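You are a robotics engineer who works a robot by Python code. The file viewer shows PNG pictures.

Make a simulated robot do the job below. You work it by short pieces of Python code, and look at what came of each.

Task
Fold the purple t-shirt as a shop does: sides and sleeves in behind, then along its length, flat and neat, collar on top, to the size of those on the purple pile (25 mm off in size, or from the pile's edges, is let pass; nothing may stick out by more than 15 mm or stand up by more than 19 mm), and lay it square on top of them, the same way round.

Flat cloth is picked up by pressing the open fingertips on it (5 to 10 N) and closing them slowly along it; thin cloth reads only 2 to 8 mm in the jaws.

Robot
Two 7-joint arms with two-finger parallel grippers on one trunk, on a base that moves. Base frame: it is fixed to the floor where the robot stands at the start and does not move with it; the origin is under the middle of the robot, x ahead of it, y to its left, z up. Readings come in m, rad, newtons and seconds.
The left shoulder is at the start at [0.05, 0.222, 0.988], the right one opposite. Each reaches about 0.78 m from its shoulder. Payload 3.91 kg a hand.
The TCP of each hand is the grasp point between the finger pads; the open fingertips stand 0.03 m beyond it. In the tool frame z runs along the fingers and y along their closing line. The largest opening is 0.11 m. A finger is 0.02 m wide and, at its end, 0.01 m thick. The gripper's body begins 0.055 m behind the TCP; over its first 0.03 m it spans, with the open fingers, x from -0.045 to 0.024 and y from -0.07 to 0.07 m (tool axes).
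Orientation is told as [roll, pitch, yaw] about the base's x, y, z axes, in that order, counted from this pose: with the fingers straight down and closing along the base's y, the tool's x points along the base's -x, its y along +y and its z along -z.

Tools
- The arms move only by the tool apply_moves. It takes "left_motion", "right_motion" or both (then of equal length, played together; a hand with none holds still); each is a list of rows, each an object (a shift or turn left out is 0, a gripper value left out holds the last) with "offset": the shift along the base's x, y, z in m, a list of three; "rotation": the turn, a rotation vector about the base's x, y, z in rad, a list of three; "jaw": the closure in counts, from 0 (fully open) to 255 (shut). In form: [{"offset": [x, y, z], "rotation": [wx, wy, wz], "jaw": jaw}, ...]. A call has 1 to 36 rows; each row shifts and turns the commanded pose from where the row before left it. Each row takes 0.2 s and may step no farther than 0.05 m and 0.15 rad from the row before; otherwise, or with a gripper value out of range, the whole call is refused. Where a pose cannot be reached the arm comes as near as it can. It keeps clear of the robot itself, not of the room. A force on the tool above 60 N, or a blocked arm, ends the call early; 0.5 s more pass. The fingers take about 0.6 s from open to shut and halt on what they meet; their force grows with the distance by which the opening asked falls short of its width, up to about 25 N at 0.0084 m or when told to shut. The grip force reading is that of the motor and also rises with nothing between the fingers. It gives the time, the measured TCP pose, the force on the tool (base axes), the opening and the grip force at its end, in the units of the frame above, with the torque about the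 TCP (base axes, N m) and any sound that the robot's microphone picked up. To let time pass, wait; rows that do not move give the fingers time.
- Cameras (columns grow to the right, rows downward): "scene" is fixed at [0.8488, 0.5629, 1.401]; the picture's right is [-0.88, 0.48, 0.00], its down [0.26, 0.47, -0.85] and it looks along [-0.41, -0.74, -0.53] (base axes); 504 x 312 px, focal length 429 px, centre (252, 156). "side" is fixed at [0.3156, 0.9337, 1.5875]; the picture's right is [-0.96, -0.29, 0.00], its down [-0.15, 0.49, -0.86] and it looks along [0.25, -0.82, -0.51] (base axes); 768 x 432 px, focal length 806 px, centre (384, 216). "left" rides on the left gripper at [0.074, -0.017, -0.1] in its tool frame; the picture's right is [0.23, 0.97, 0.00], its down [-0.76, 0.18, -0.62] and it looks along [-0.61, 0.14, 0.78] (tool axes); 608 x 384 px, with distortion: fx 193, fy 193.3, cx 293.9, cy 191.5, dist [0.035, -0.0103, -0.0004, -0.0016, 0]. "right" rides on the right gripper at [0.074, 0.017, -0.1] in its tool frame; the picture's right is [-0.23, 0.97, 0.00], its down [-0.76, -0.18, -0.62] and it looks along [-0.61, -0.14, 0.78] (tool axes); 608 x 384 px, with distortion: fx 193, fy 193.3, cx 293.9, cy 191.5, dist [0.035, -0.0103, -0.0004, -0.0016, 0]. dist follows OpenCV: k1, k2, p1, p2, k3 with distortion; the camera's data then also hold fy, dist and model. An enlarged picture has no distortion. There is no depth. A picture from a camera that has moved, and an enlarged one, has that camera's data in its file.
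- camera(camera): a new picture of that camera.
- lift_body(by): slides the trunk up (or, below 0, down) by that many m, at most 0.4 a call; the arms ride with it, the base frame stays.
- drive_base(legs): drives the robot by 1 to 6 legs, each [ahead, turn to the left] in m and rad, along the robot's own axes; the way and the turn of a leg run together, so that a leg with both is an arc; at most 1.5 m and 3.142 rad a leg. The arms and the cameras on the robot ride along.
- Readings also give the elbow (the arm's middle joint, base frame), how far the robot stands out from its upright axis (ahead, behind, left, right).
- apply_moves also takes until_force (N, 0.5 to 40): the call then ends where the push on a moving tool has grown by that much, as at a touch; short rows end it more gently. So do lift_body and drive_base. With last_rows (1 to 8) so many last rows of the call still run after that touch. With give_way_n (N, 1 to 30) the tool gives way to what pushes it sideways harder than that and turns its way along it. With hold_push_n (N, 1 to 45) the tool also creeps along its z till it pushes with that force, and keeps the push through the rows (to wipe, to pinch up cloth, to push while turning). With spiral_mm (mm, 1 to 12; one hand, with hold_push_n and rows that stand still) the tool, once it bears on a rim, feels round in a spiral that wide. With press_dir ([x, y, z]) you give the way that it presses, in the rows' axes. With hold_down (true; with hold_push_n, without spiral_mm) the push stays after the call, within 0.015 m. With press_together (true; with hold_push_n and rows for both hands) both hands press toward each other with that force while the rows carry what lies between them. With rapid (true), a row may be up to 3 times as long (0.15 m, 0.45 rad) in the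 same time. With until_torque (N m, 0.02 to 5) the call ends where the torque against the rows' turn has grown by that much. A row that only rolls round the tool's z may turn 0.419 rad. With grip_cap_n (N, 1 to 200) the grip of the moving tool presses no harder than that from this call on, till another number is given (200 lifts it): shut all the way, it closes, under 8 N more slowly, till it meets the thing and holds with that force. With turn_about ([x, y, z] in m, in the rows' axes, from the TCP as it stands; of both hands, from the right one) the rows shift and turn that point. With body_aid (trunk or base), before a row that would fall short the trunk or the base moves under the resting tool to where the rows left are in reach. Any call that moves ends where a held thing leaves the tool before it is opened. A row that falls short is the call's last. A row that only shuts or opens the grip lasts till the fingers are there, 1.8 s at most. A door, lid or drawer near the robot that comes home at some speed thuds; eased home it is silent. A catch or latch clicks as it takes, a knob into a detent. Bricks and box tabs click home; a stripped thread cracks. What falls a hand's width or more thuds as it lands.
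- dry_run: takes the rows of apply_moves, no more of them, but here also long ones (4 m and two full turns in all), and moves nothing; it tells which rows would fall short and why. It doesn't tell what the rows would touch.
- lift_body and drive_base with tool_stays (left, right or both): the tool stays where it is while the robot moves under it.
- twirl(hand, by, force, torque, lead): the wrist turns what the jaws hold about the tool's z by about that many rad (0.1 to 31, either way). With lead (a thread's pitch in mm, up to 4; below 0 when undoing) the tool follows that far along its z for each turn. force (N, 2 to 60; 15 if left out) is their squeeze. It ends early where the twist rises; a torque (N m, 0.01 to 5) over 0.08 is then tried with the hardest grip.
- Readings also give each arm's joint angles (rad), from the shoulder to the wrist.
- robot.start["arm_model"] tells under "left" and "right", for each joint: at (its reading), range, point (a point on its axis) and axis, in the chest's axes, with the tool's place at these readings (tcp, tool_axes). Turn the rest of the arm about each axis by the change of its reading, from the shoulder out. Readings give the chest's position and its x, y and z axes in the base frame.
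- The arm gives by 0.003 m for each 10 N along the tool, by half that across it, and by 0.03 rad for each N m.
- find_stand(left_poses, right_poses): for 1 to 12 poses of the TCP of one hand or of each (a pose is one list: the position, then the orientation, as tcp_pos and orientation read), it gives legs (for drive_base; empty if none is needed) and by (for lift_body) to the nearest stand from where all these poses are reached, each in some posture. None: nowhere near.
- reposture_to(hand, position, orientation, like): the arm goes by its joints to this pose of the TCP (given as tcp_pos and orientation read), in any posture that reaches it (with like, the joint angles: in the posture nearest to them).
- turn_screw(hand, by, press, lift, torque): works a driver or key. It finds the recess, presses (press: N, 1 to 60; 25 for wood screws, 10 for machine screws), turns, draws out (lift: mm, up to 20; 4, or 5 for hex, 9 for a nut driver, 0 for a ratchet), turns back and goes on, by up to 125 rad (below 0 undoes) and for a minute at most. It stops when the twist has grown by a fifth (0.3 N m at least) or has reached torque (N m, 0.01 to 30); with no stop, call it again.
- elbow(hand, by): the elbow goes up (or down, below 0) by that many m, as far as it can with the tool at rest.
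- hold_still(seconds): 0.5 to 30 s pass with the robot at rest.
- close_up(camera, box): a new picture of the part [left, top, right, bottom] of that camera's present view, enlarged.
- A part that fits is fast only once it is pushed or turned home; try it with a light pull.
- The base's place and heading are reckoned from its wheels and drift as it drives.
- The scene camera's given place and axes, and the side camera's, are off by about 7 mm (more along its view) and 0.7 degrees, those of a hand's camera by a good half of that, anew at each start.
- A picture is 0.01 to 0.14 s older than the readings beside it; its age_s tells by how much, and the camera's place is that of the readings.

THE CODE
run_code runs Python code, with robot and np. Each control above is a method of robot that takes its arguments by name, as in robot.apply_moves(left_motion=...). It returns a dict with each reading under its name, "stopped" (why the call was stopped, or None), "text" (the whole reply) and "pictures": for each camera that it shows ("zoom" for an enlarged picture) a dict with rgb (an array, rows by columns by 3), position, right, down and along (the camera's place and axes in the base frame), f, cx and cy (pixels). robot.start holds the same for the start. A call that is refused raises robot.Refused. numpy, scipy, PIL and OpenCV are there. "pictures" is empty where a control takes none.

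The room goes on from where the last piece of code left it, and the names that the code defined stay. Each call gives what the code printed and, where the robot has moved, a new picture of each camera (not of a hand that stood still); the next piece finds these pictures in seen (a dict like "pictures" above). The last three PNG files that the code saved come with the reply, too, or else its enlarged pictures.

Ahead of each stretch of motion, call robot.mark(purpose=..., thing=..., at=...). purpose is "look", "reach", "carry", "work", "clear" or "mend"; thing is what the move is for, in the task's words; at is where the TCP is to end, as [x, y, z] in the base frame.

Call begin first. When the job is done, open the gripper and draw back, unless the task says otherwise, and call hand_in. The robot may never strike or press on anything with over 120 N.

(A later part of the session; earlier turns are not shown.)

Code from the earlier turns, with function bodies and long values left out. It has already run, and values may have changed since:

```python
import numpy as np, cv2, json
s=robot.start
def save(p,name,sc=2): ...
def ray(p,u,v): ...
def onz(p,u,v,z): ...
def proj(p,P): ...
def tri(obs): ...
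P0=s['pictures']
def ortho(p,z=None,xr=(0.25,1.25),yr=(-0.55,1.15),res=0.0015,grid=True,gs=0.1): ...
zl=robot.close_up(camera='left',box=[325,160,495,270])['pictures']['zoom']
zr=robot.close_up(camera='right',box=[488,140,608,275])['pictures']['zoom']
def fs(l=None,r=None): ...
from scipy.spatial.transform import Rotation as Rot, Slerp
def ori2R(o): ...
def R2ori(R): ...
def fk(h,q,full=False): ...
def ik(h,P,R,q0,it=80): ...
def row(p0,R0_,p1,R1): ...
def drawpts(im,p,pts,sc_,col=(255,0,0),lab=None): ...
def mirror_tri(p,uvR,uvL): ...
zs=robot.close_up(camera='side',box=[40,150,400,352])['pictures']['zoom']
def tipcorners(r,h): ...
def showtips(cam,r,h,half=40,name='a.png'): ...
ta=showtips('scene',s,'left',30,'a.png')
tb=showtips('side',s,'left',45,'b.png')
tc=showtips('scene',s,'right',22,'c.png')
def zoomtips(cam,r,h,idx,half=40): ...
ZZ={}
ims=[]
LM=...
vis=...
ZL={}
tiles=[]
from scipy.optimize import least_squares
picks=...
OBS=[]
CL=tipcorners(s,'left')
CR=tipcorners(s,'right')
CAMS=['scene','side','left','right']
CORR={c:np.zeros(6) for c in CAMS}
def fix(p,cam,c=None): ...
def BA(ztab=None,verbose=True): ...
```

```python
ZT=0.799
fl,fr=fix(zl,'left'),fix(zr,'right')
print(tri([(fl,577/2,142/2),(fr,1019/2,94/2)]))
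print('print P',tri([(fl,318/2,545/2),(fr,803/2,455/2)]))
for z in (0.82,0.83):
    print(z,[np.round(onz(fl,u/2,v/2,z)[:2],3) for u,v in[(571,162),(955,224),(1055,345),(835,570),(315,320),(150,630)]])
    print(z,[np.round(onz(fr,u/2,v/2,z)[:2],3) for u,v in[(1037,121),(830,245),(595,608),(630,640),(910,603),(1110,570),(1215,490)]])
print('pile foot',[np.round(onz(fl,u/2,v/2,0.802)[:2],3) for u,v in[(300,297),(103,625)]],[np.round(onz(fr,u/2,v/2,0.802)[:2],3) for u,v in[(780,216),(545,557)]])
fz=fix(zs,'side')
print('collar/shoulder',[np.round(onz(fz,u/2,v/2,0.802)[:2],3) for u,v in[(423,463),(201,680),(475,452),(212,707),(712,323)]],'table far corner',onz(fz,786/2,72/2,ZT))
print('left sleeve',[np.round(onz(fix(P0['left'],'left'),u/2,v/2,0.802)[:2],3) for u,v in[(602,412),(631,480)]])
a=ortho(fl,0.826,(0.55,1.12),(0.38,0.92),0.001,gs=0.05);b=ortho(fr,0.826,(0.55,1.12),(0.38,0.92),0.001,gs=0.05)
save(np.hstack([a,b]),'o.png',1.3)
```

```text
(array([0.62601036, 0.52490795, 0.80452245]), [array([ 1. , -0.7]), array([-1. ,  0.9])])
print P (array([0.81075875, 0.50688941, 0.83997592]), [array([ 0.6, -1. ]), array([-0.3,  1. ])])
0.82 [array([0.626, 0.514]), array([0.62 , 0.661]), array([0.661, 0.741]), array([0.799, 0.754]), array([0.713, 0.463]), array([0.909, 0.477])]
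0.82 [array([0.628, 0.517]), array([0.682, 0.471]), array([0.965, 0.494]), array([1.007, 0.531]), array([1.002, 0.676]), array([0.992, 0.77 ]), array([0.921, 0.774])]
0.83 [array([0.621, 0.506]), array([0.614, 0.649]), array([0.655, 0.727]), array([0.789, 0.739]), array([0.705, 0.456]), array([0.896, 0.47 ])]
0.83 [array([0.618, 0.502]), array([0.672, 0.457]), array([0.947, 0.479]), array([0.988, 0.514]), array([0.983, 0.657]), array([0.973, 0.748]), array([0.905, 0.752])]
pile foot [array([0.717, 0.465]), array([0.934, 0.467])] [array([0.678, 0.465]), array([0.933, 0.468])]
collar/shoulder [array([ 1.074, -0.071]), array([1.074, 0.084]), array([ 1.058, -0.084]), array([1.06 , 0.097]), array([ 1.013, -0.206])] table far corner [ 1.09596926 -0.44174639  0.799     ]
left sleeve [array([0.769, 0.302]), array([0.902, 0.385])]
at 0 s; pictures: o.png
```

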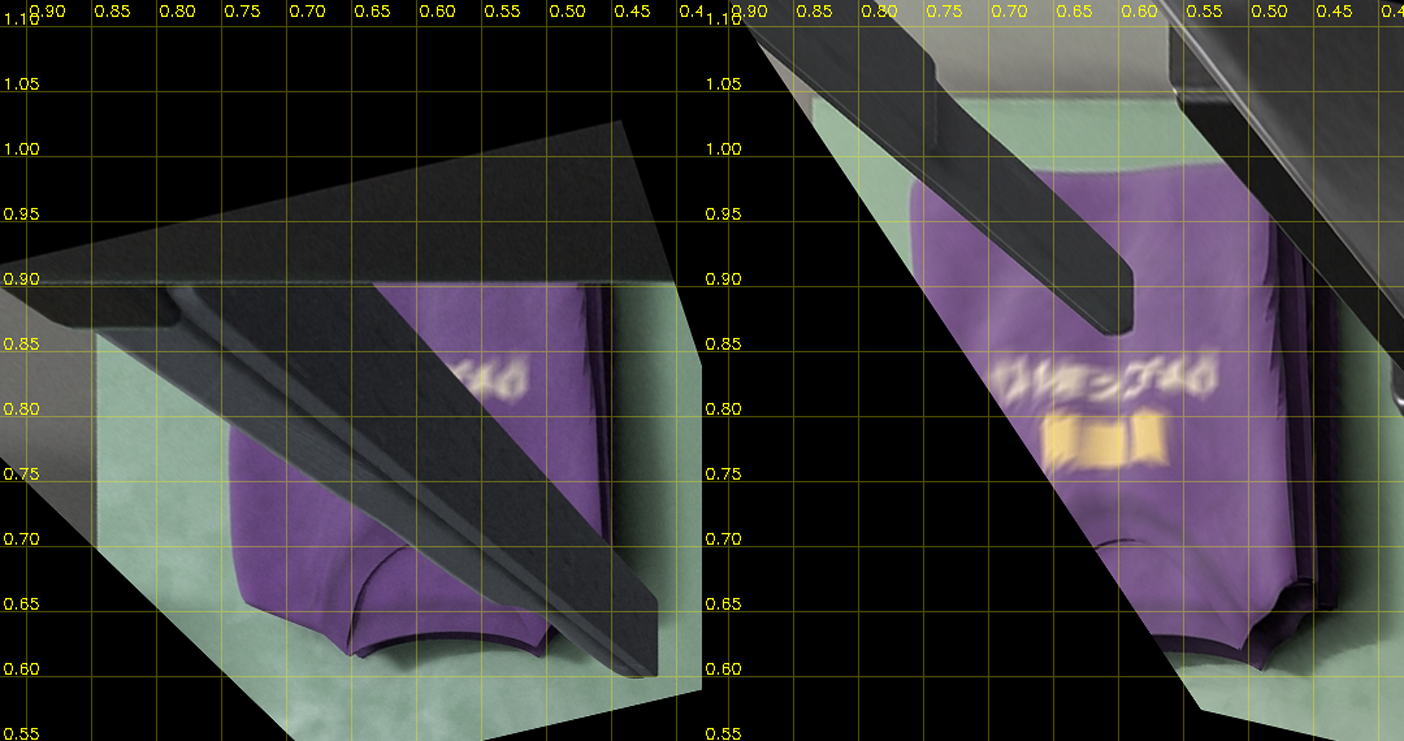

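```python
HS=('left','right')
ST={'r':s}
def upd(r):
    if 'left_tcp_pos' in r: ST['r']=r
    return r
def pose(h): r=ST['r']; return np.array(r[h+'_tcp_pos']),ori2R(r[h+'_orientation'])
def chest(): r=ST['r']; return np.array(r['chest position']),np.array(r['chest axes']).T
def Rz(a): return Rot.from_rotvec([0,0,a]).as_matrix()
def Rx(a): return Rot.from_rotvec([a,0,0]).as_matrix()
def Ry(a): return Rot.from_rotvec([0,a,0]).as_matrix()
def toolR(az,tilt):
    # camera side (tool x) toward azimuth az, fingers lean toward az by tilt
    return Rz(az)@Ry(-tilt)@np.diag([1.,-1,-1])
def tcp_from_tip(c,R,low=True):
    # TCP such that the lowest edge of the fingertips is at c
    xs=-np.sign(R[2,0])*0.009 if (low and abs(R[2,0])>0.08) else 0
    return np.array(c,float)-R@np.array([xs,0,0.03])
def virt(base,dz=0):
    cp,cR=chest(); Rb=Rz(base[2]); pb=np.array([base[0],base[1],0.9878+dz])
    return lambda p,R:(cp+cR@Rb.T@(p-pb),cR@Rb.T@R)
def rows_from(p0,R0_,seq):
    out=[]
    for p,R in seq: out.append(row(p0,R0_,p,R));p0,R0_=p,R
    return out
def dry(seqs):
    kw={h+'_motion':rows_from(*pose(h),q) for h,q in seqs.items()}
    return robot.dry_run(**kw)['text']
YC=0.006;ZC=0.803
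def fold_path(c0,R0_,yf,sg,rot,zend,n,hfac=0.7,dx=0):
    # c0: fingertip point; sg=+1: flap moves toward +y
    r=abs(yf-c0[1]);out=[]
    for t in np.linspace(0,1,n+1)[1:]:
        a=np.pi*t
        c=np.array([c0[0]+dx*t,yf-sg*r*np.cos(a),c0[2]+hfac*r*np.sin(a)+(zend-c0[2])*t])
        R=Rx(-sg*rot*t)@R0_
        out.append((c-R@(R0_.T@(c0-tcp_from_tip(c0,R0_))),R))
    return out
def trial(base,dz,xn,a,camside,rotn,t0=0.0,rotf=0.35):
    V=virt(base,dz)
    Rf=toolR(np.radians(-32),a);cf=np.array([0.915,-0.318,ZC]);cf0=np.array([0.903,-0.337,ZC])
    Rn=toolR(camside*np.pi/2,camside*t0);cn=np.array([xn,-0.232,ZC])
    up=np.array([0,0,0.12])
    L=[(tcp_from_tip(cf0,Rf)+up-[0.05,-0.03,0],Rf),(tcp_from_tip(cf0,Rf),Rf)]+fold_path(cf,Rf,-0.132,1,rotf,0.815,6)
    Rr=[(tcp_from_tip(cn,Rn)+up,Rn),(tcp_from_tip(cn,Rn),Rn)]+fold_path(cn,Rn,-0.132,1,rotn,0.815,6)
    L=[V(*x) for x in L];Rr=[V(*x) for x in Rr]
    L=[(np.array([0.5,0.25,1.0]),toolR(np.radians(100),0))]+L
    Rr=[(np.array([0.35,-0.1,1.0]),toolR(np.radians(90 if camside>0 else -90),0))]+Rr
    return dry({'left':L,'right':Rr})
import re
def short(t): return ' | '.join(l.split(' hand')[0]+' '+l.split('short: ')[-1][:95] for l in t.split('\n'))
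for base in [(0.18,0,-0.87),(0.17,0.03,-0.96),(0.16,0.0,-0.8)]:
    for cs in(1,-1):
        for rotn,t0 in((0,0),(0.4,0),(0.8,0.4)):
            print(base,cs,rotn,t0,short(trial(base,0,0.43,0.7,cs,rotn,t0)))
```

```text
(0.18, 0, -0.87) 1 0 0 left row 1, 2, 3, 4, 5, 6, 7, 8, 9 (row 1: joint 6, 7 at its end (1 is at the shoulder); short by 0. | right row 8, 9 (row 8: the arm would meet the robot's body; short by 0.018 m and 0.0 rad; another pos
(0.18, 0, -0.87) 1 0.4 0 left row 1, 2, 3, 4, 5, 6, 7, 8, 9 (row 1: joint 6, 7 at its end (1 is at the shoulder); short by 0. | right row 7, 8, 9 (row 7: the arm would meet the robot's body; short by 0.017 m and 0.017 rad; no cle
(0.18, 0, -0.87) 1 0.8 0.4 left row 1, 2, 3, 4, 5, 6, 7, 8, 9 (row 1: joint 6, 7 at its end (1 is at the shoulder); short by 0. | right row 7, 8, 9 (row 7: the arm would meet the robot's body; short by 0.006 m and 0.017 rad; no cle
(0.18, 0, -0.87) -1 0 0 left row 1, 2, 3, 4, 5, 6, 7, 8, 9 (row 1: joint 6, 7 at its end (1 is at the shoulder); short by 0. | right row 1, 2, 3, 4, 5, 6, 7, 8, 9 (row 1: joint 6, 7 at its end (1 is at the shoulder); short by 0.
(0.18, 0, -0.87) -1 0.4 0 left row 1, 2, 3, 4, 5, 6, 7, 8, 9 (row 1: joint 6, 7 at its end (1 is at the shoulder); short by 0. | right row 1, 2, 3, 4, 5, 6, 7, 8, 9 (row 1: joint 6, 7 at its end (1 is at the shoulder); short by 0.
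(0.18, 0, -0.87) -1 0.8 0.4 left row 1, 2, 3, 4, 5, 6, 7, 8, 9 (row 1: joint 6, 7 at its end (1 is at the shoulder); short by 0. | right row 1, 2, 3, 4, 5, 6, 7, 8, 9 (row 1: joint 6, 7 at its end (1 is at the shoulder); short by 0.
(0.17, 0.03, -0.96) 1 0 0 left row 1, 2, 3, 4, 5, 6, 7, 8, 9 (row 1: joint 6, 7 at its end (1 is at the shoulder); short by 0. | right row 8, 9 (row 8: the arm would meet the robot's body; short by 0.01 m and 0.0 rad; another post
(0.17, 0.03, -0.96) 1 0.4 0 left row 1, 2, 3, 4, 5, 6, 7, 8, 9 (row 1: joint 6, 7 at its end (1 is at the shoulder); short by 0. | right row 7, 8, 9 (row 7: the arm would meet the robot's body; short by 0.024 m and 0.035 rad; no cle
(0.17, 0.03, -0.96) 1 0.8 0.4 left row 1, 2, 3, 4, 5, 6, 7, 8, 9 (row 1: joint 6, 7 at its end (1 is at the shoulder); short by 0. | right row 7, 8, 9 (row 7: the arm would meet the robot's body; short by 0.007 m and 0.017 rad; no cle
(0.17, 0.03, -0.96) -1 0 0 left row 1, 2, 3, 4, 5, 6, 7, 8, 9 (row 1: joint 6, 7 at its end (1 is at the shoulder); short by 0. | right row 1, 2, 3, 4, 5, 6, 7, 8, 9 (row 1: joint 6, 7 at its end (1 is at the shoulder); short by 0.
(0.17, 0.03, -0.96) -1 0.4 0 left row 1, 2, 3, 4, 5, 6, 7, 8, 9 (row 1: joint 6, 7 at its end (1 is at the shoulder); short by 0. | right row 1, 2, 3, 4, 5, 6, 7, 8, 9 (row 1: joint 6, 7 at its end (1 is at the shoulder); short by 0.
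(0.17, 0.03, -0.96) -1 0.8 0.4 left row 1, 2, 3, 4, 5, 6, 7, 8, 9 (row 1: joint 6, 7 at its end (1 is at the shoulder); short by 0. | right row 1, 2, 3, 4, 5, 6, 7, 8, 9 (row 1: joint 6, 7 at its end (1 is at the shoulder); short by 0.
(0.16, 0.0, -0.8) 1 0 0 left row 1, 2, 3, 4, 5, 6, 7, 8, 9 (row 1: joint 6, 7 at its end (1 is at the shoulder); short by 0. | right row 9 (row 9: the arm would meet the robot's body; short by 0.036 m and 0.0 rad; another postur
(0.16, 0.0, -0.8) 1 0.4 0 left row 1, 2, 3, 4, 5, 6, 7, 8, 9 (row 1: joint 6, 7 at its end (1 is at the shoulder); short by 0. | right row 7, 8, 9 (row 7: the arm would meet the robot's body; short by 0.015 m and 0.017 rad; no cle
(0.16, 0.0, -0.8) 1 0.8 0.4 left row 1, 2, 3, 4, 5, 6, 7, 8, 9 (row 1: joint 6, 7 at its end (1 is at the shoulder); short by 0. | right row 8, 9 (row 8: the arm would meet the robot's body; short by 0.048 m and 0.14 rad; no clear p
(0.16, 0.0, -0.8) -1 0 0 left row 1, 2, 3, 4, 5, 6, 7, 8, 9 (row 1: joint 6, 7 at its end (1 is at the shoulder); short by 0. | right row 1, 2, 3, 4, 5, 6, 7, 8, 9 (row 1: joint 6, 7 at its end (1 is at the shoulder); short by 0.
(0.16, 0.0, -0.8) -1 0.4 0 left row 1, 2, 3, 4, 5, 6, 7, 8, 9 (row 1: joint 6, 7 at its end (1 is at the shoulder); short by 0. | right row 1, 2, 3, 4, 5, 6, 7, 8, 9 (row 1: joint 6, 7 at its end (1 is at the shoulder); short by 0.
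(0.16, 0.0, -0.8) -1 0.8 0.4 left row 1, 2, 3, 4, 5, 6, 7, 8, 9 (row 1: joint 6, 7 at its end (1 is at the shoulder); short by 0. | right row 1, 2, 3, 4, 5, 6, 7, 8, 9 (row 1: joint 6, 7 at its end (1 is at the shoulder); short by 0.
at 0 s; pictures: scene, side
```

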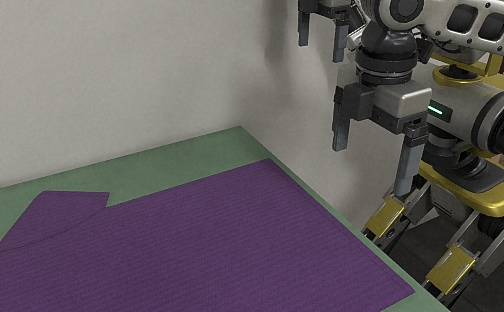

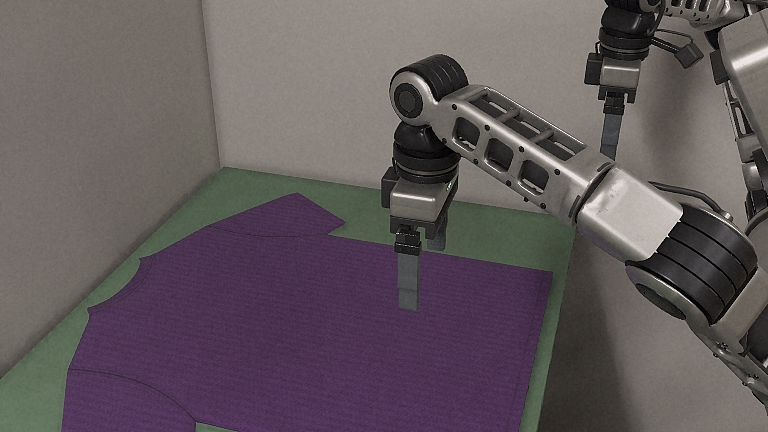

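```python
def trial(base,dz,xn,a,camside,rotn,t0=0.0,rotf=0.35,azn=None,only=None):
    V=virt(base,dz)
    Rf=toolR(np.radians(-32),a);cf=np.array([0.915,-0.318,ZC]);cf0=np.array([0.903,-0.337,ZC])
    Rn=Rx(t0)@toolR(camside*np.pi/2 if azn is None else azn,0);cn=np.array([xn,-0.232,ZC])
    up=np.array([0,0,0.12])
    L=[(tcp_from_tip(cf0,Rf)+up-[0.05,-0.03,0],Rf),(tcp_from_tip(cf0,Rf),Rf)]+fold_path(cf,Rf,-0.132,1,rotf,0.815,6)
    Rr=[(tcp_from_tip(cn,Rn)+up,Rn),(tcp_from_tip(cn,Rn),Rn)]+fold_path(cn,Rn,-0.132,1,rotn,0.815,6)
    L=[V(*x) for x in L];Rr=[V(*x) for x in Rr]
    L=[(np.array([0.5,0.25,1.0]),toolR(np.radians(-80),0))]+L
    Rr=[(np.array([0.35,-0.1,1.0]),toolR(np.radians(70),0))]+Rr
    return dry({'left':L,'right':Rr})
def short(t): return ' | '.join(l.split(' hand')[0]+' '+l.split('short: ')[-1][:85] for l in t.split('\n'))
for base in [(0.18,0,-0.87),(0.16,0.0,-0.8)]:
  for dz in (0,0.1):
    for cs in(1,-1):
        for rotn,t0 in((0,0),(0.4,0),(0.8,0.4)):
            print(base,dz,cs,rotn,t0,short(trial(base,dz,0.43,0.75,cs,rotn,t0)))
```

```text
(0.18, 0, -0.87) 0 1 0 0 right row 8 (row 8: the arm would meet the robot's body; short by 0.004 m and 0.0 rad; anot
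(0.18, 0, -0.87) 0 1 0.4 0 right row 7, 8, 9 (row 7: the arm would meet the robot's body; short by 0.017 m and 0.017 r
(0.18, 0, -0.87) 0 1 0.8 0.4 right row 8, 9 (row 8: the arm would meet the robot's body; short by 0.048 m and 0.14 rad; 
(0.18, 0, -0.87) 0 -1 0 0 right row 8 (row 8: the arm would meet the robot's body; short by 0.01 m and 0.0 rad; anoth
(0.18, 0, -0.87) 0 -1 0.4 0 right row 7, 8, 9 (row 7: the arm would meet the robot's body; short by 0.016 m and 0.017 r
(0.18, 0, -0.87) 0 -1 0.8 0.4 right row 6, 8, 9 (row 6: the arm would meet the robot's body; short by 0.005 m and 0.017 r
(0.18, 0, -0.87) 0.1 1 0 0 right row 8 (row 8: the arm would meet the robot's body; short by 0.03 m and 0.0 rad; anoth
(0.18, 0, -0.87) 0.1 1 0.4 0 right row 7, 8, 9 (row 7: the arm would meet the robot's body; short by 0.048 m and 0.07 ra
(0.18, 0, -0.87) 0.1 1 0.8 0.4 right row 7, 8, 9 (row 7: the arm would meet the robot's body; short by 0.025 m and 0.07 ra
(0.18, 0, -0.87) 0.1 -1 0 0 right row 7 (row 7: the arm would meet the robot's body; short by 0.017 m and 0.0 rad; anot
(0.18, 0, -0.87) 0.1 -1 0.4 0 right row 6, 7, 8, 9 (row 6: the arm would meet the robot's body; short by 0.014 m and 0.01
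(0.18, 0, -0.87) 0.1 -1 0.8 0.4 right row 6, 8, 9 (row 6: the arm would meet the robot's body; short by 0.005 m and 0.017 r
(0.16, 0.0, -0.8) 0 1 0 0 right row 9 (row 9: the arm would meet the robot's body; short by 0.032 m and 0.0 rad; anot
(0.16, 0.0, -0.8) 0 1 0.4 0 right row 7, 8, 9 (row 7: the arm would meet the robot's body; short by 0.014 m and 0.017 r
(0.16, 0.0, -0.8) 0 1 0.8 0.4 right row 8, 9 (row 8: the arm would meet the robot's body; short by 0.046 m and 0.14 rad; 
(0.16, 0.0, -0.8) 0 -1 0 0 right row 8 (row 8: the arm would meet the robot's body; short by 0.01 m and 0.0 rad; anoth
(0.16, 0.0, -0.8) 0 -1 0.4 0 right row 7, 8, 9 (row 7: the arm would meet the robot's body; short by 0.025 m and 0.035 r
(0.16, 0.0, -0.8) 0 -1 0.8 0.4 right row 7, 8, 9 (row 7: the arm would meet the robot's body; short by 0.017 m and 0.035 r
(0.16, 0.0, -0.8) 0.1 1 0 0 right row 8 (row 8: the arm would meet the robot's body; short by 0.019 m and 0.0 rad; anot
(0.16, 0.0, -0.8) 0.1 1 0.4 0 right row 7, 8, 9 (row 7: the arm would meet the robot's body; short by 0.033 m and 0.035 r
(0.16, 0.0, -0.8) 0.1 1 0.8 0.4 right row 7, 8, 9 (row 7: the arm would meet the robot's body; short by 0.016 m and 0.035 r
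(0.16, 0.0, -0.8) 0.1 -1 0 0 right row 7 (row 7: the arm would meet the robot's body; short by 0.005 m and 0.0 rad; anot
(0.16, 0.0, -0.8) 0.1 -1 0.4 0 right row 6, 8, 9 (row 6: the arm would meet the robot's body; short by 0.009 m and 0.017 r
(0.16, 0.0, -0.8) 0.1 -1 0.8 0.4 right row 7, 8, 9 (row 7: the arm would meet the robot's body; short by 0.05 m and 0.122 ra
at 0 s; pictures: scene, side
```

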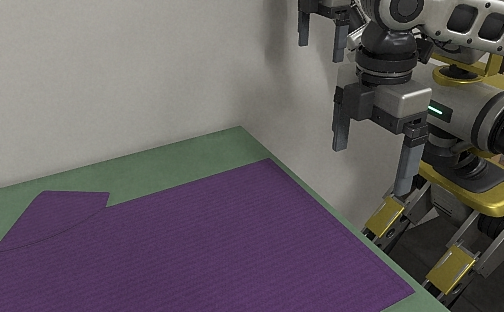

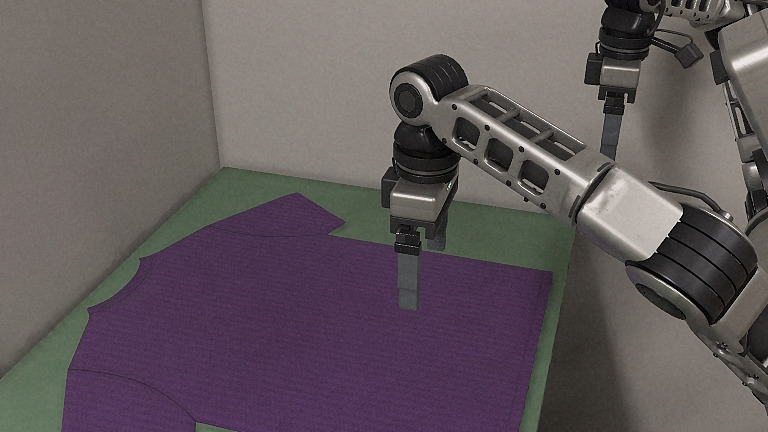

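```python
res=[]
for bx in (0.12,0.14,0.16):
  for by in (-0.03,0.0,0.03,0.06):
    for th in (-0.7,-0.85,-1.0,-1.15):
        shx=bx+0.05*np.cos(th)-0.222*np.sin(th);shy=by+0.05*np.sin(th)+0.222*np.cos(th)
        a=None
        for aa in np.arange(0.4,1.0,0.05):
            Rf=toolR(np.radians(-32),aa);w=tcp_from_tip([0.903,-0.337,ZC],Rf)-0.19*Rf[:,2]
            if np.linalg.norm(w-[shx,shy,0.988])<0.568: a=aa;break
        if a is None: continue
        o_=[]
        for cs in(1,-1):
            for xn in(0.42,0.45):
                o_.append(''.join('Y' if 'every' in trial((bx,by,th),0,xn,a,cs,rn,t0) else '.' for rn,t0 in((0.4,0.4),(0.7,0.4))))
        print(bx,by,th,round(a,2),o_)
```

```text
0.12 -0.03 -0.85 0.8 ['..', '..', '..', '..']
0.12 -0.03 -1.0 0.65 ['..', '..', '..', '..']
0.12 -0.03 -1.15 0.5 ['..', '..', '..', '..']
0.12 0.0 -0.85 0.95 ['..', '..', '..', '..']
0.12 0.0 -1.0 0.75 ['..', '..', '..', '..']
0.12 0.0 -1.15 0.6 ['..', '..', '..', '..']
0.12 0.03 -1.0 0.85 ['..', '..', '..', '..']
0.12 0.03 -1.15 0.7 ['..', '..', '..', '..']
0.12 0.06 -1.15 0.8 ['..', '..', '..', '..']
0.14 -0.03 -0.7 0.9 ['..', '..', '..', '..']
0.14 -0.03 -0.85 0.7 ['..', '..', '..', '..']
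0.14 -0.03 -1.0 0.55 ['..', '..', '..', '..']
0.14 -0.03 -1.15 0.4 ['..', '..', '..', '..']
0.14 0.0 -0.85 0.85 ['..', '..', '..', '..']
0.14 0.0 -1.0 0.65 ['..', '..', '..', '..']
0.14 0.0 -1.15 0.5 ['..', '..', '..', '..']
0.14 0.03 -1.0 0.75 ['..', '..', '..', '..']
0.14 0.03 -1.15 0.6 ['..', '..', '..', '..']
0.14 0.06 -1.0 0.9 ['..', '..', '..', '..']
0.14 0.06 -1.15 0.7 ['..', '..', '..', '..']
0.16 -0.03 -0.7 0.8 ['..', '..', '..', '..']
0.16 -0.03 -0.85 0.65 ['..', '..', '..', '..']
0.16 -0.03 -1.0 0.45 ['..', '..', '..', '..']
0.16 -0.03 -1.15 0.4 ['..', '..', '..', '..']
0.16 0.0 -0.7 0.95 ['Y.', '..', '..', '..']
0.16 0.0 -0.85 0.75 ['..', '..', '..', '..']
0.16 0.0 -1.0 0.55 ['..', '..', '..', '..']
0.16 0.0 -1.15 0.45 ['..', '..', '..', '..']
0.16 0.03 -0.85 0.85 ['..', '..', '..', '..']
0.16 0.03 -1.0 0.65 ['..', '..', '..', '..']
0.16 0.03 -1.15 0.5 ['..', '..', '..', '..']
0.16 0.06 -1.0 0.8 ['..', '..', '..', '..']
0.16 0.06 -1.15 0.6 ['..', '..', '..', '..']
at 0 s; pictures: scene, side
```

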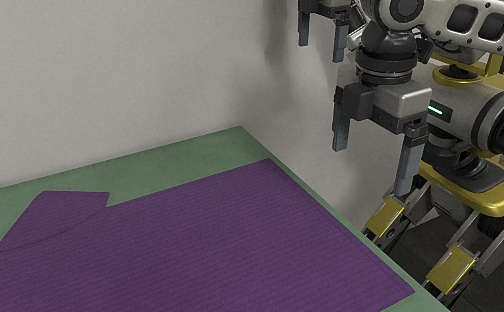

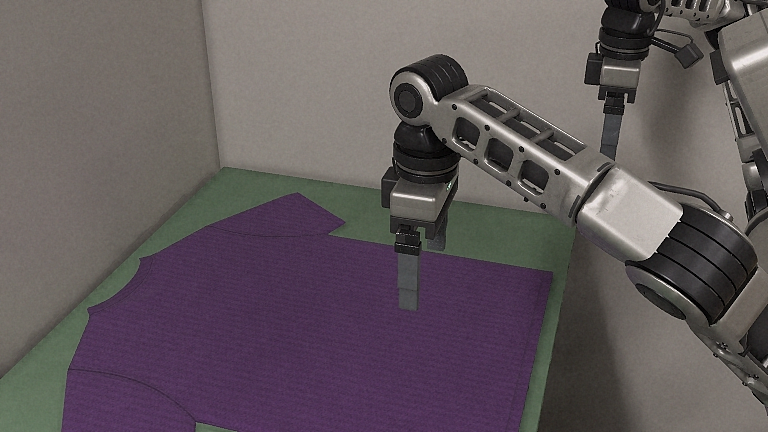

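```python
for base,a in(((0.12,0.03,-1.0),0.85),((0.14,0.06,-1.0),0.9),((0.14,0,-0.85),0.85)):
    print(base,trial(base,0,0.45,a,1,0.4,0.4));print()
# plain probe: right hand, vertical, across the chest
for z in(0.83,0.88):
  for az in(140,50,-40):
    for y in (0.0,0.08,0.14,0.2):
        ok=[]
        for x in (0.34,0.31,0.28,0.25,0.22,0.19):
            R=toolR(np.radians(az),0)
            t=dry({'right':[(np.array([0.35,-0.1,1.0]),toolR(np.radians(70),0)),(np.array([0.38,-0.0,z]),R),(np.array([x,y,z]),R)]})
            ok.append('Y' if 'every' in t else '.')
        print(z,az,y,''.join(ok))
```

```text
(0.12, 0.03, -1.0) right hand would fall short: row 7, 8, 9 (row 7: the arm would meet the robot's body; short by 0.025 m and 0.035 rad; no clear posture reaches the last pose from here; it does with the tool turned by [0.279, 0.436, 0.0] rad about the base axes; with body_aid the robot looks for a place from which the rows are in reach)

(0.14, 0.06, -1.0) right hand would fall short: row 8, 9 (row 8: the arm would meet the robot's body; short by 0.023 m and 0.035 rad; no clear posture reaches the last pose from here; it does with the tool turned by [0.14, 0.227, 0.0] rad about the base axes; with body_aid the robot looks for a place from which the rows are in reach)

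(0.14, 0, -0.85) right hand would fall short: row 8, 9 (row 8: the arm would meet the robot's body; short by 0.028 m and 0.035 rad; no clear posture reaches the last pose from here; it does with the tool turned by [0.175, 0.192, 0.0] rad about the base axes; with body_aid the robot looks for a place from which the rows are in reach)

0.83 140 0.0 YYYYYY
0.83 140 0.08 YYYYYY
0.83 140 0.14 YYYYYY
0.83 140 0.2 YY....
0.83 50 0.0 YYYYYY
0.83 50 0.08 YYYYYY
0.83 50 0.14 YYY...
0.83 50 0.2 ......
0.83 -40 0.0 YYYYYY
0.83 -40 0.08 YYYYYY
0.83 -40 0.14 YYY...
0.83 -40 0.2 ......
0.88 140 0.0 YYYYYY
0.88 140 0.08 YYYYYY
0.88 140 0.14 YYYYYY
0.88 140 0.2 Y.....
0.88 50 0.0 YYYYYY
0.88 50 0.08 YYYYYY
0.88 50 0.14 YYYYYY
0.88 50 0.2 ......
0.88 -40 0.0 YYYYYY
0.88 -40 0.08 YYYYY.
0.88 -40 0.14 YYYYYY
0.88 -40 0.2 ......
at 0 s; pictures: scene, side
```

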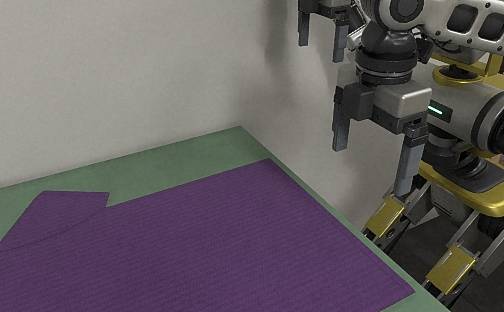

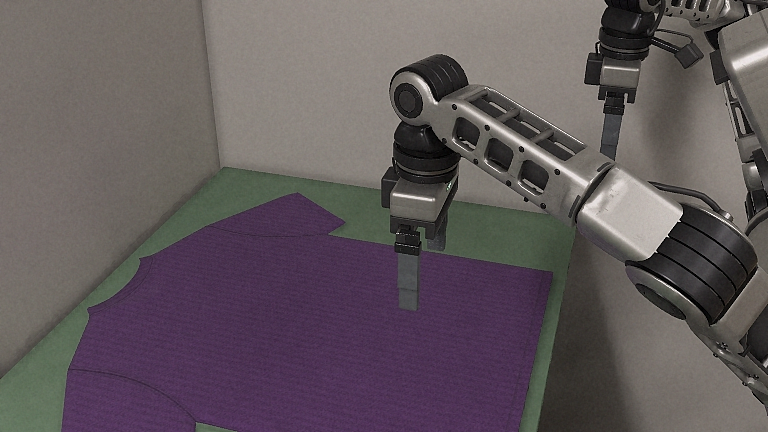

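```python
for bx in (0.18,0.2,0.22,0.24):
  for by in (0.0,0.03,0.06,0.09):
    for th in (-0.55,-0.7,-0.85,-1.0):
        shx=bx+0.05*np.cos(th)-0.222*np.sin(th);shy=by+0.05*np.sin(th)+0.222*np.cos(th)
        a=None
        for aa in np.arange(0.4,1.0,0.05):
            Rf=toolR(np.radians(-32),aa);w=tcp_from_tip([0.903,-0.337,ZC],Rf)-0.19*Rf[:,2]
            if np.linalg.norm(w-[shx,shy,0.988])<0.572: a=aa;break
        if a is None: continue
        o_=[]
        for cs in(1,-1):
            for xn in(0.42,0.45):
                o_.append(''.join('Y' if 'every' in trial((bx,by,th),0,xn,a,cs,rn,t0) else '.' for rn,t0 in((0.2,0.4),(0.4,0.4),(0.6,0.4))))
        print(bx,by,th,round(a,2),o_)
```

```text
0.18 0.0 -0.7 0.8 ['YY.', 'Y..', 'Y..', 'Y..']
0.18 0.0 -0.85 0.65 ['Y..', 'Y..', '...', '...']
0.18 0.0 -1.0 0.45 ['...', '...', '...', '...']
0.18 0.03 -0.85 0.75 ['YY.', 'Y..', 'Y..', '...']
0.18 0.03 -1.0 0.55 ['Y..', '...', '...', '...']
0.18 0.06 -0.85 0.9 ['YY.', 'YY.', 'YY.', 'Y..']
0.18 0.06 -1.0 0.7 ['Y..', 'Y..', '...', '...']
0.18 0.09 -1.0 0.8 ['YY.', 'YY.', 'Y..', '...']
0.2 0.0 -0.55 0.95 ['YY.', 'YY.', 'YY.', 'YY.']
0.2 0.0 -0.7 0.75 ['YY.', 'YY.', 'Y..', 'Y..']
0.2 0.0 -0.85 0.55 ['Y..', 'Y..', '...', '...']
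0.2 0.0 -1.0 0.4 ['...', '...', '...', '...']
0.2 0.03 -0.7 0.85 ['YY.', 'YY.', 'YY.', 'YY.']
0.2 0.03 -0.85 0.65 ['YY.', 'Y..', 'Y..', 'Y..']
0.2 0.03 -1.0 0.5 ['Y..', 'Y..', '...', '...']
0.2 0.06 -0.85 0.8 ['YY.', 'YYY', 'YY.', 'YY.']
0.2 0.06 -1.0 0.6 ['YY.', 'Y..', 'Y..', '...']
0.2 0.09 -0.85 0.95 ['YYY', 'YYY', 'YY.', 'YY.']
0.2 0.09 -1.0 0.75 ['YY.', 'YY.', 'YY.', 'Y..']
0.22 0.0 -0.55 0.85 ['YYY', 'YY.', 'YYY', 'YY.']
0.22 0.0 -0.7 0.65 ['YY.', 'YY.', 'Y..', 'Y..']
0.22 0.0 -0.85 0.45 ['...', 'Y..', '...', '...']
0.22 0.0 -1.0 0.4 ['...', '...', '...', '...']
0.22 0.03 -0.7 0.8 ['YYY', 'YY.', 'YY.', 'YY.']
0.22 0.03 -0.85 0.6 ['YY.', 'YY.', 'Y..', 'Y..']
0.22 0.03 -1.0 0.4 ['...', 'Y..', '...', '...']
0.22 0.06 -0.7 0.95 ['YYY', 'YYY', 'YYY', 'YYY']
0.22 0.06 -0.85 0.7 ['YYY', 'YY.', 'YY.', 'YY.']
0.22 0.06 -1.0 0.55 ['YY.', 'YY.', 'Y..', 'Y..']
0.22 0.09 -0.85 0.85 ['YYY', 'YYY', 'YY.', 'YYY']
0.22 0.09 -1.0 0.65 ['YY.', 'YY.', 'YY.', 'YY.']
0.24 0.0 -0.55 0.75 ['YY.', 'YYY', 'YY.', 'YY.']
0.24 0.0 -0.7 0.6 ['...', 'YY.', '...', 'Y..']
0.24 0.0 -0.85 0.4 ['...', 'Y..', '...', '...']
0.24 0.0 -1.0 0.4 ['...', '...', '...', '...']
0.24 0.03 -0.55 0.95 ['YYY', 'YYY', 'YYY', 'YYY']
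0.24 0.03 -0.7 0.7 ['YY.', 'YY.', 'YY.', 'YY.']
0.24 0.03 -0.85 0.5 ['Y..', 'YY.', 'Y..', 'Y..']
0.24 0.03 -1.0 0.4 ['...', 'Y..', '...', '...']
0.24 0.06 -0.7 0.85 ['YYY', 'YYY', 'YYY', 'YYY']
0.24 0.06 -0.85 0.65 ['YYY', 'YY.', 'Y..', 'YY.']
0.24 0.06 -1.0 0.45 ['Y..', 'YY.', 'Y..', 'Y..']
0.24 0.09 -0.85 0.8 ['YYY', 'YYY', 'YY.', 'YYY']
0.24 0.09 -1.0 0.6 ['YYY', 'YY.', 'Y..', 'YY.']
at 0 s; pictures: scene, side
```

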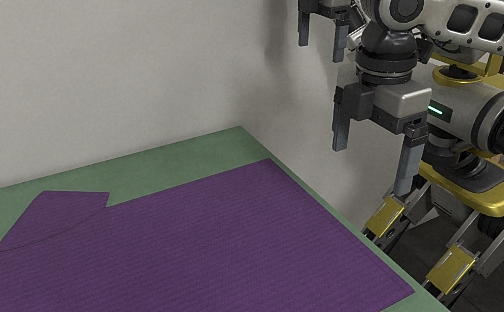

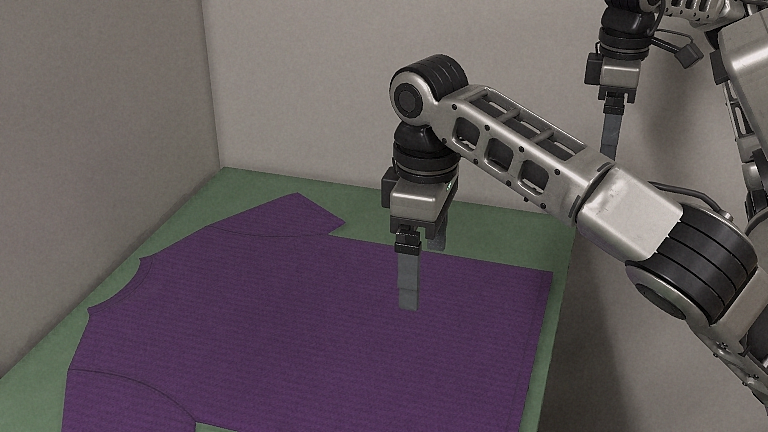

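```python
robot.mark(purpose='reach',thing='left side and sleeve of the purple t-shirt',at=[0.885,0.335,0.83])
r=upd(robot.drive_base(legs=[[0.22,0.0],[0.0,0.70]]))
print(r['text'])
```

```text
time_s: 5.4
left_tcp_pos: [0.6532, 0.3101, 1.1025]
left_orientation: [-0.002, -0.002, 0.206]
left_force: [-0.3, -0.8, -0.4]
left_wrist_torque: [0.19, -0.16, -0.03]
left_gripper_width: 0.1102
left_gripper_force: 0.0
left_joint angles: [2.489, 0.367, -2.286, 0.99, -0.728, 1.826, -2.723]
left_elbow: [0.382, 0.355, 1.205]
right_tcp_pos: [0.552, -0.072, 1.13]
right_orientation: [0.002, 0.0, 0.204]
right_force: [0.7, -0.2, -0.1]
right_wrist_torque: [0.36, 0.1, -0.02]
right_gripper_width: 0.1102
right_gripper_force: 0.1
right_joint angles: [2.749, 0.557, -1.955, 1.627, -0.59, 1.838, -2.133]
right_elbow: [0.446, -0.324, 1.227]
trunk travel left (down, up): [-0.23, 0.253]
robot x, y, heading: [0.2172, -0.0004, 0.206]
stands out: [0.53, 0.29, 0.39, 0.43]
chest position: [0.2181, 0.0, 0.9878]
chest axes: [[0.9791, 0.2035, 0.0], [-0.2035, 0.9791, 0.0], [0.0, 0.0, 1.0]]
stops so far: 1
stopped in leg 2: the robot was blocked (the scanner: something stands in the base's way); the commanded pose is now the measured one
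at 5 s; pictures: scene, right, left, side
```

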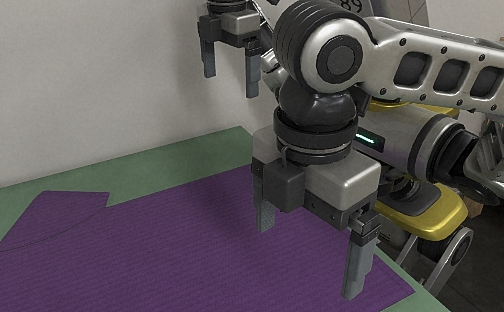

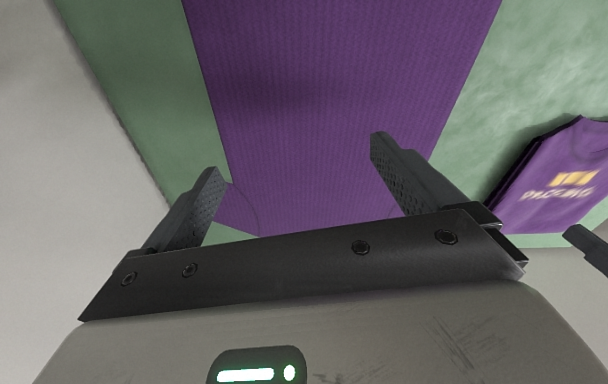

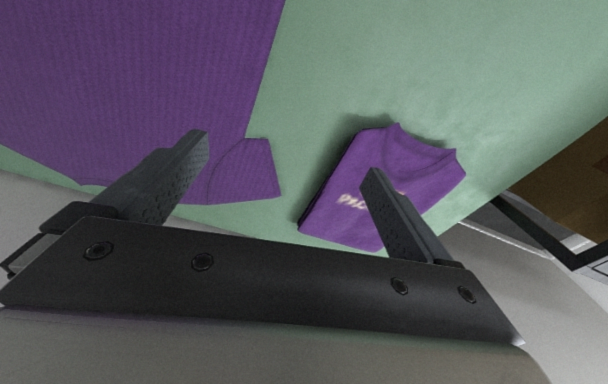

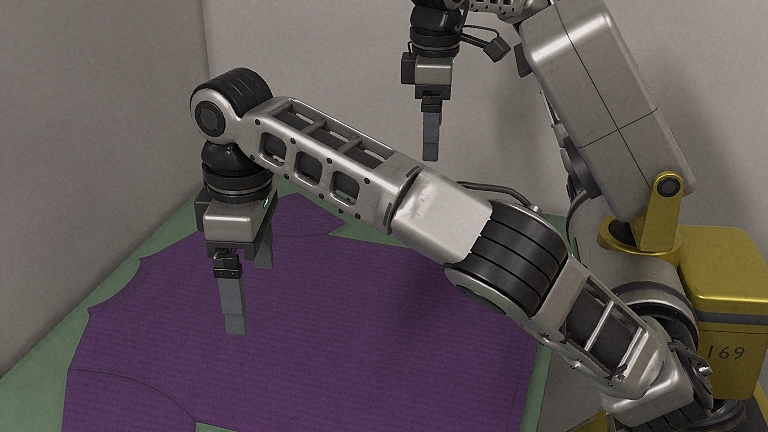

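```python
P1=dict(seen)
z1=robot.close_up(camera='scene',box=[360,150,504,312])['pictures']['zoom'];save(np.clip(z1['rgb']*1.6,0,255).astype(np.uint8),'a.png',2)
im=np.clip((P0['right']['rgb']/255.)**0.45*255,0,255).astype(np.uint8)[:140,180:]
save(im,'b.png',3)
f0=fix(P0['right'],'right')
for z in(0.0,0.08,0.16): print(z,[np.round(onz(f0,u,v,z),3) for u,v in[(280,26),(305,18),(345,0),(360,0),(505,12),(600,8)]])
def P6(p,R): return [float(x) for x in(*p,*R2ori(R))]
Rf=toolR(np.radians(32),0.7);Rn=Rx(-0.4)@toolR(-np.pi/2,0)
print(fs(l=[P6(tcp_from_tip([0.42,0.243,ZC],Rn),Rn),P6([0.42,0.05,0.845],toolR(-np.pi/2,0))],r=[P6(tcp_from_tip([0.903,0.347,ZC],Rf),Rf)]))
for x in(0.8,0.9,1.0):
    for y in(-0.2,0.1,0.35): print(x,y,fs(r=[P6([x,y,0.83],toolR(0,0.5))]).replace('\n',' '),'|',fs(l=[P6([x,-y,0.83],toolR(0,0.5))]).replace('\n',' '))
```

```text
0.0 [array([ 0.198, -0.175,  0.   ]), array([ 0.197, -0.054,  0.   ]), array([0.179, 0.132, 0.   ]), array([0.194, 0.197, 0.   ]), array([0.385, 0.848, 0.   ]), array([0.454, 1.299, 0.   ])]
0.08 [array([ 0.201, -0.172,  0.08 ]), array([ 0.2  , -0.058,  0.08 ]), array([0.183, 0.115, 0.08 ]), array([0.198, 0.176, 0.08 ]), array([0.376, 0.785, 0.08 ]), array([0.44 , 1.206, 0.08 ])]
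0.16 [array([ 0.203, -0.168,  0.16 ]), array([ 0.203, -0.063,  0.16 ]), array([0.187, 0.099, 0.16 ]), array([0.201, 0.156, 0.16 ]), array([0.367, 0.721, 0.16 ]), array([0.427, 1.113, 0.16 ])]
legs: [[0.0, -1.571], [0.075, 0.0], [0.0, 2.618]]
by: -0.1
0.8 -0.2 legs: [] by: 0.0 | legs: [[0.0, -0.262]] by: 0.0
0.8 0.1 legs: [[0.0, 0.262]] by: -0.1 | legs: [[0.0, -1.571], [0.075, 0.0], [0.0, 1.047]] by: -0.1
0.8 0.35 legs: [[0.0, 1.047]] by: -0.1 | legs: [[0.0, -1.571]] by: -0.1
0.9 -0.2 legs: [[0.0, 0.262]] by: -0.1 | legs: [[0.0, -1.571], [0.075, 0.0], [0.0, 1.047]] by: -0.1
0.9 0.1 legs: [[0.0, -1.571], [-0.075, 0.0], [0.0, 2.094]] by: -0.1 | legs: [[0.0, -1.047]] by: -0.1
0.9 0.35 legs: [[0.0, 1.571]] by: -0.1 | legs: [[0.0, -1.571], [0.075, 0.0]] by: -0.1
1.0 -0.2 legs: [[0.0, -1.571], [0.075, 0.0], [0.0, 2.618]] by: -0.1 | legs: [[0.0, -1.047]] by: -0.1
1.0 0.1 legs: [[0.0, 1.047]] by: -0.1 | legs: [[0.0, -1.571], [0.075, 0.0]] by: -0.1
1.0 0.35 legs: [[0.0, -1.571], [-0.075, 0.0], [0.0, 3.142]] by: -0.1 | legs: [[0.0, -1.571], [0.075, 0.0]] by: -0.1
at 5 s; pictures: scene, side, a.png, b.png
```

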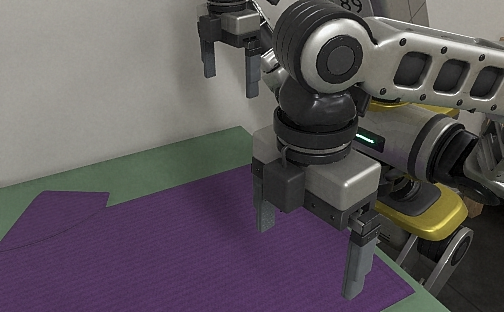

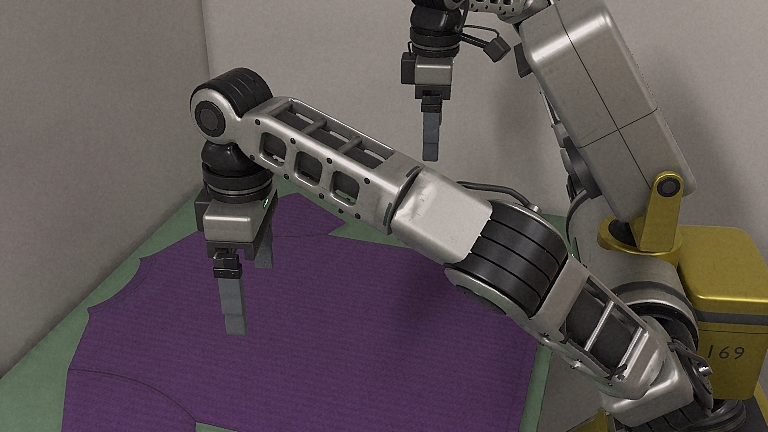

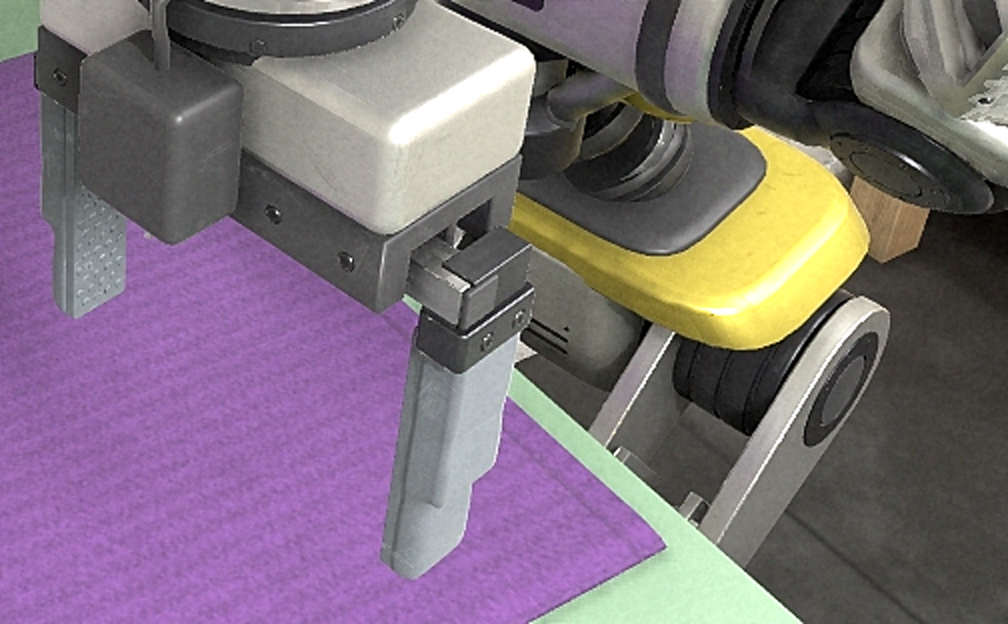

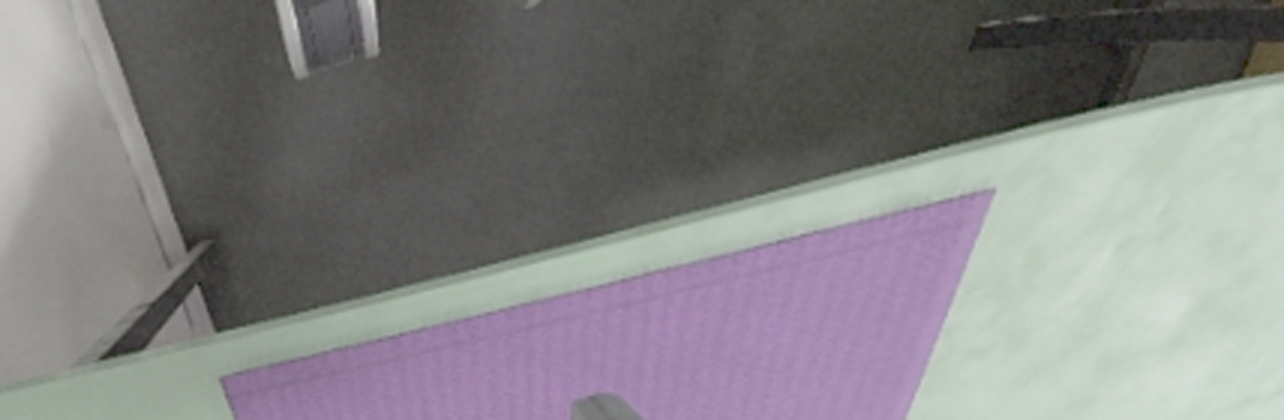

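```python
def torob(p,r):
    cp=np.array(r['chest position']);cR=np.array(r['chest axes']).T;q=dict(p)
    q['position']=cR.T@(np.array(p['position'])-cp)+[0,0,cp[2]]
    for k in('right','down','along'): q[k]=cR.T@np.array(p[k])
    return q
a0=torob(fix(P0['scene'],'scene'),s);a1=torob(fix(z1,'scene'),r)
# start picture pixels from the enlarged start picture (box 330,110..504,312 widened)
save(P0['scene']['rgb'][100:260,380:],'a.png',6)
z2=robot.close_up(camera='side',box=[520,180,768,432])['pictures']['zoom'];save(np.clip(z2['rgb']*1.4,0,255).astype(np.uint8),'b.png',2)
zl1=robot.close_up(camera='left',box=[280,110,480,260])['pictures']['zoom']
zr1=robot.close_up(camera='right',box=[470,105,608,250])['pictures']['zoom']
save(np.vstack([zl1['rgb'],zr1['rgb']]),'c.png',2)
```

```text
at 5 s; pictures: a.png, b.png, c.png
```

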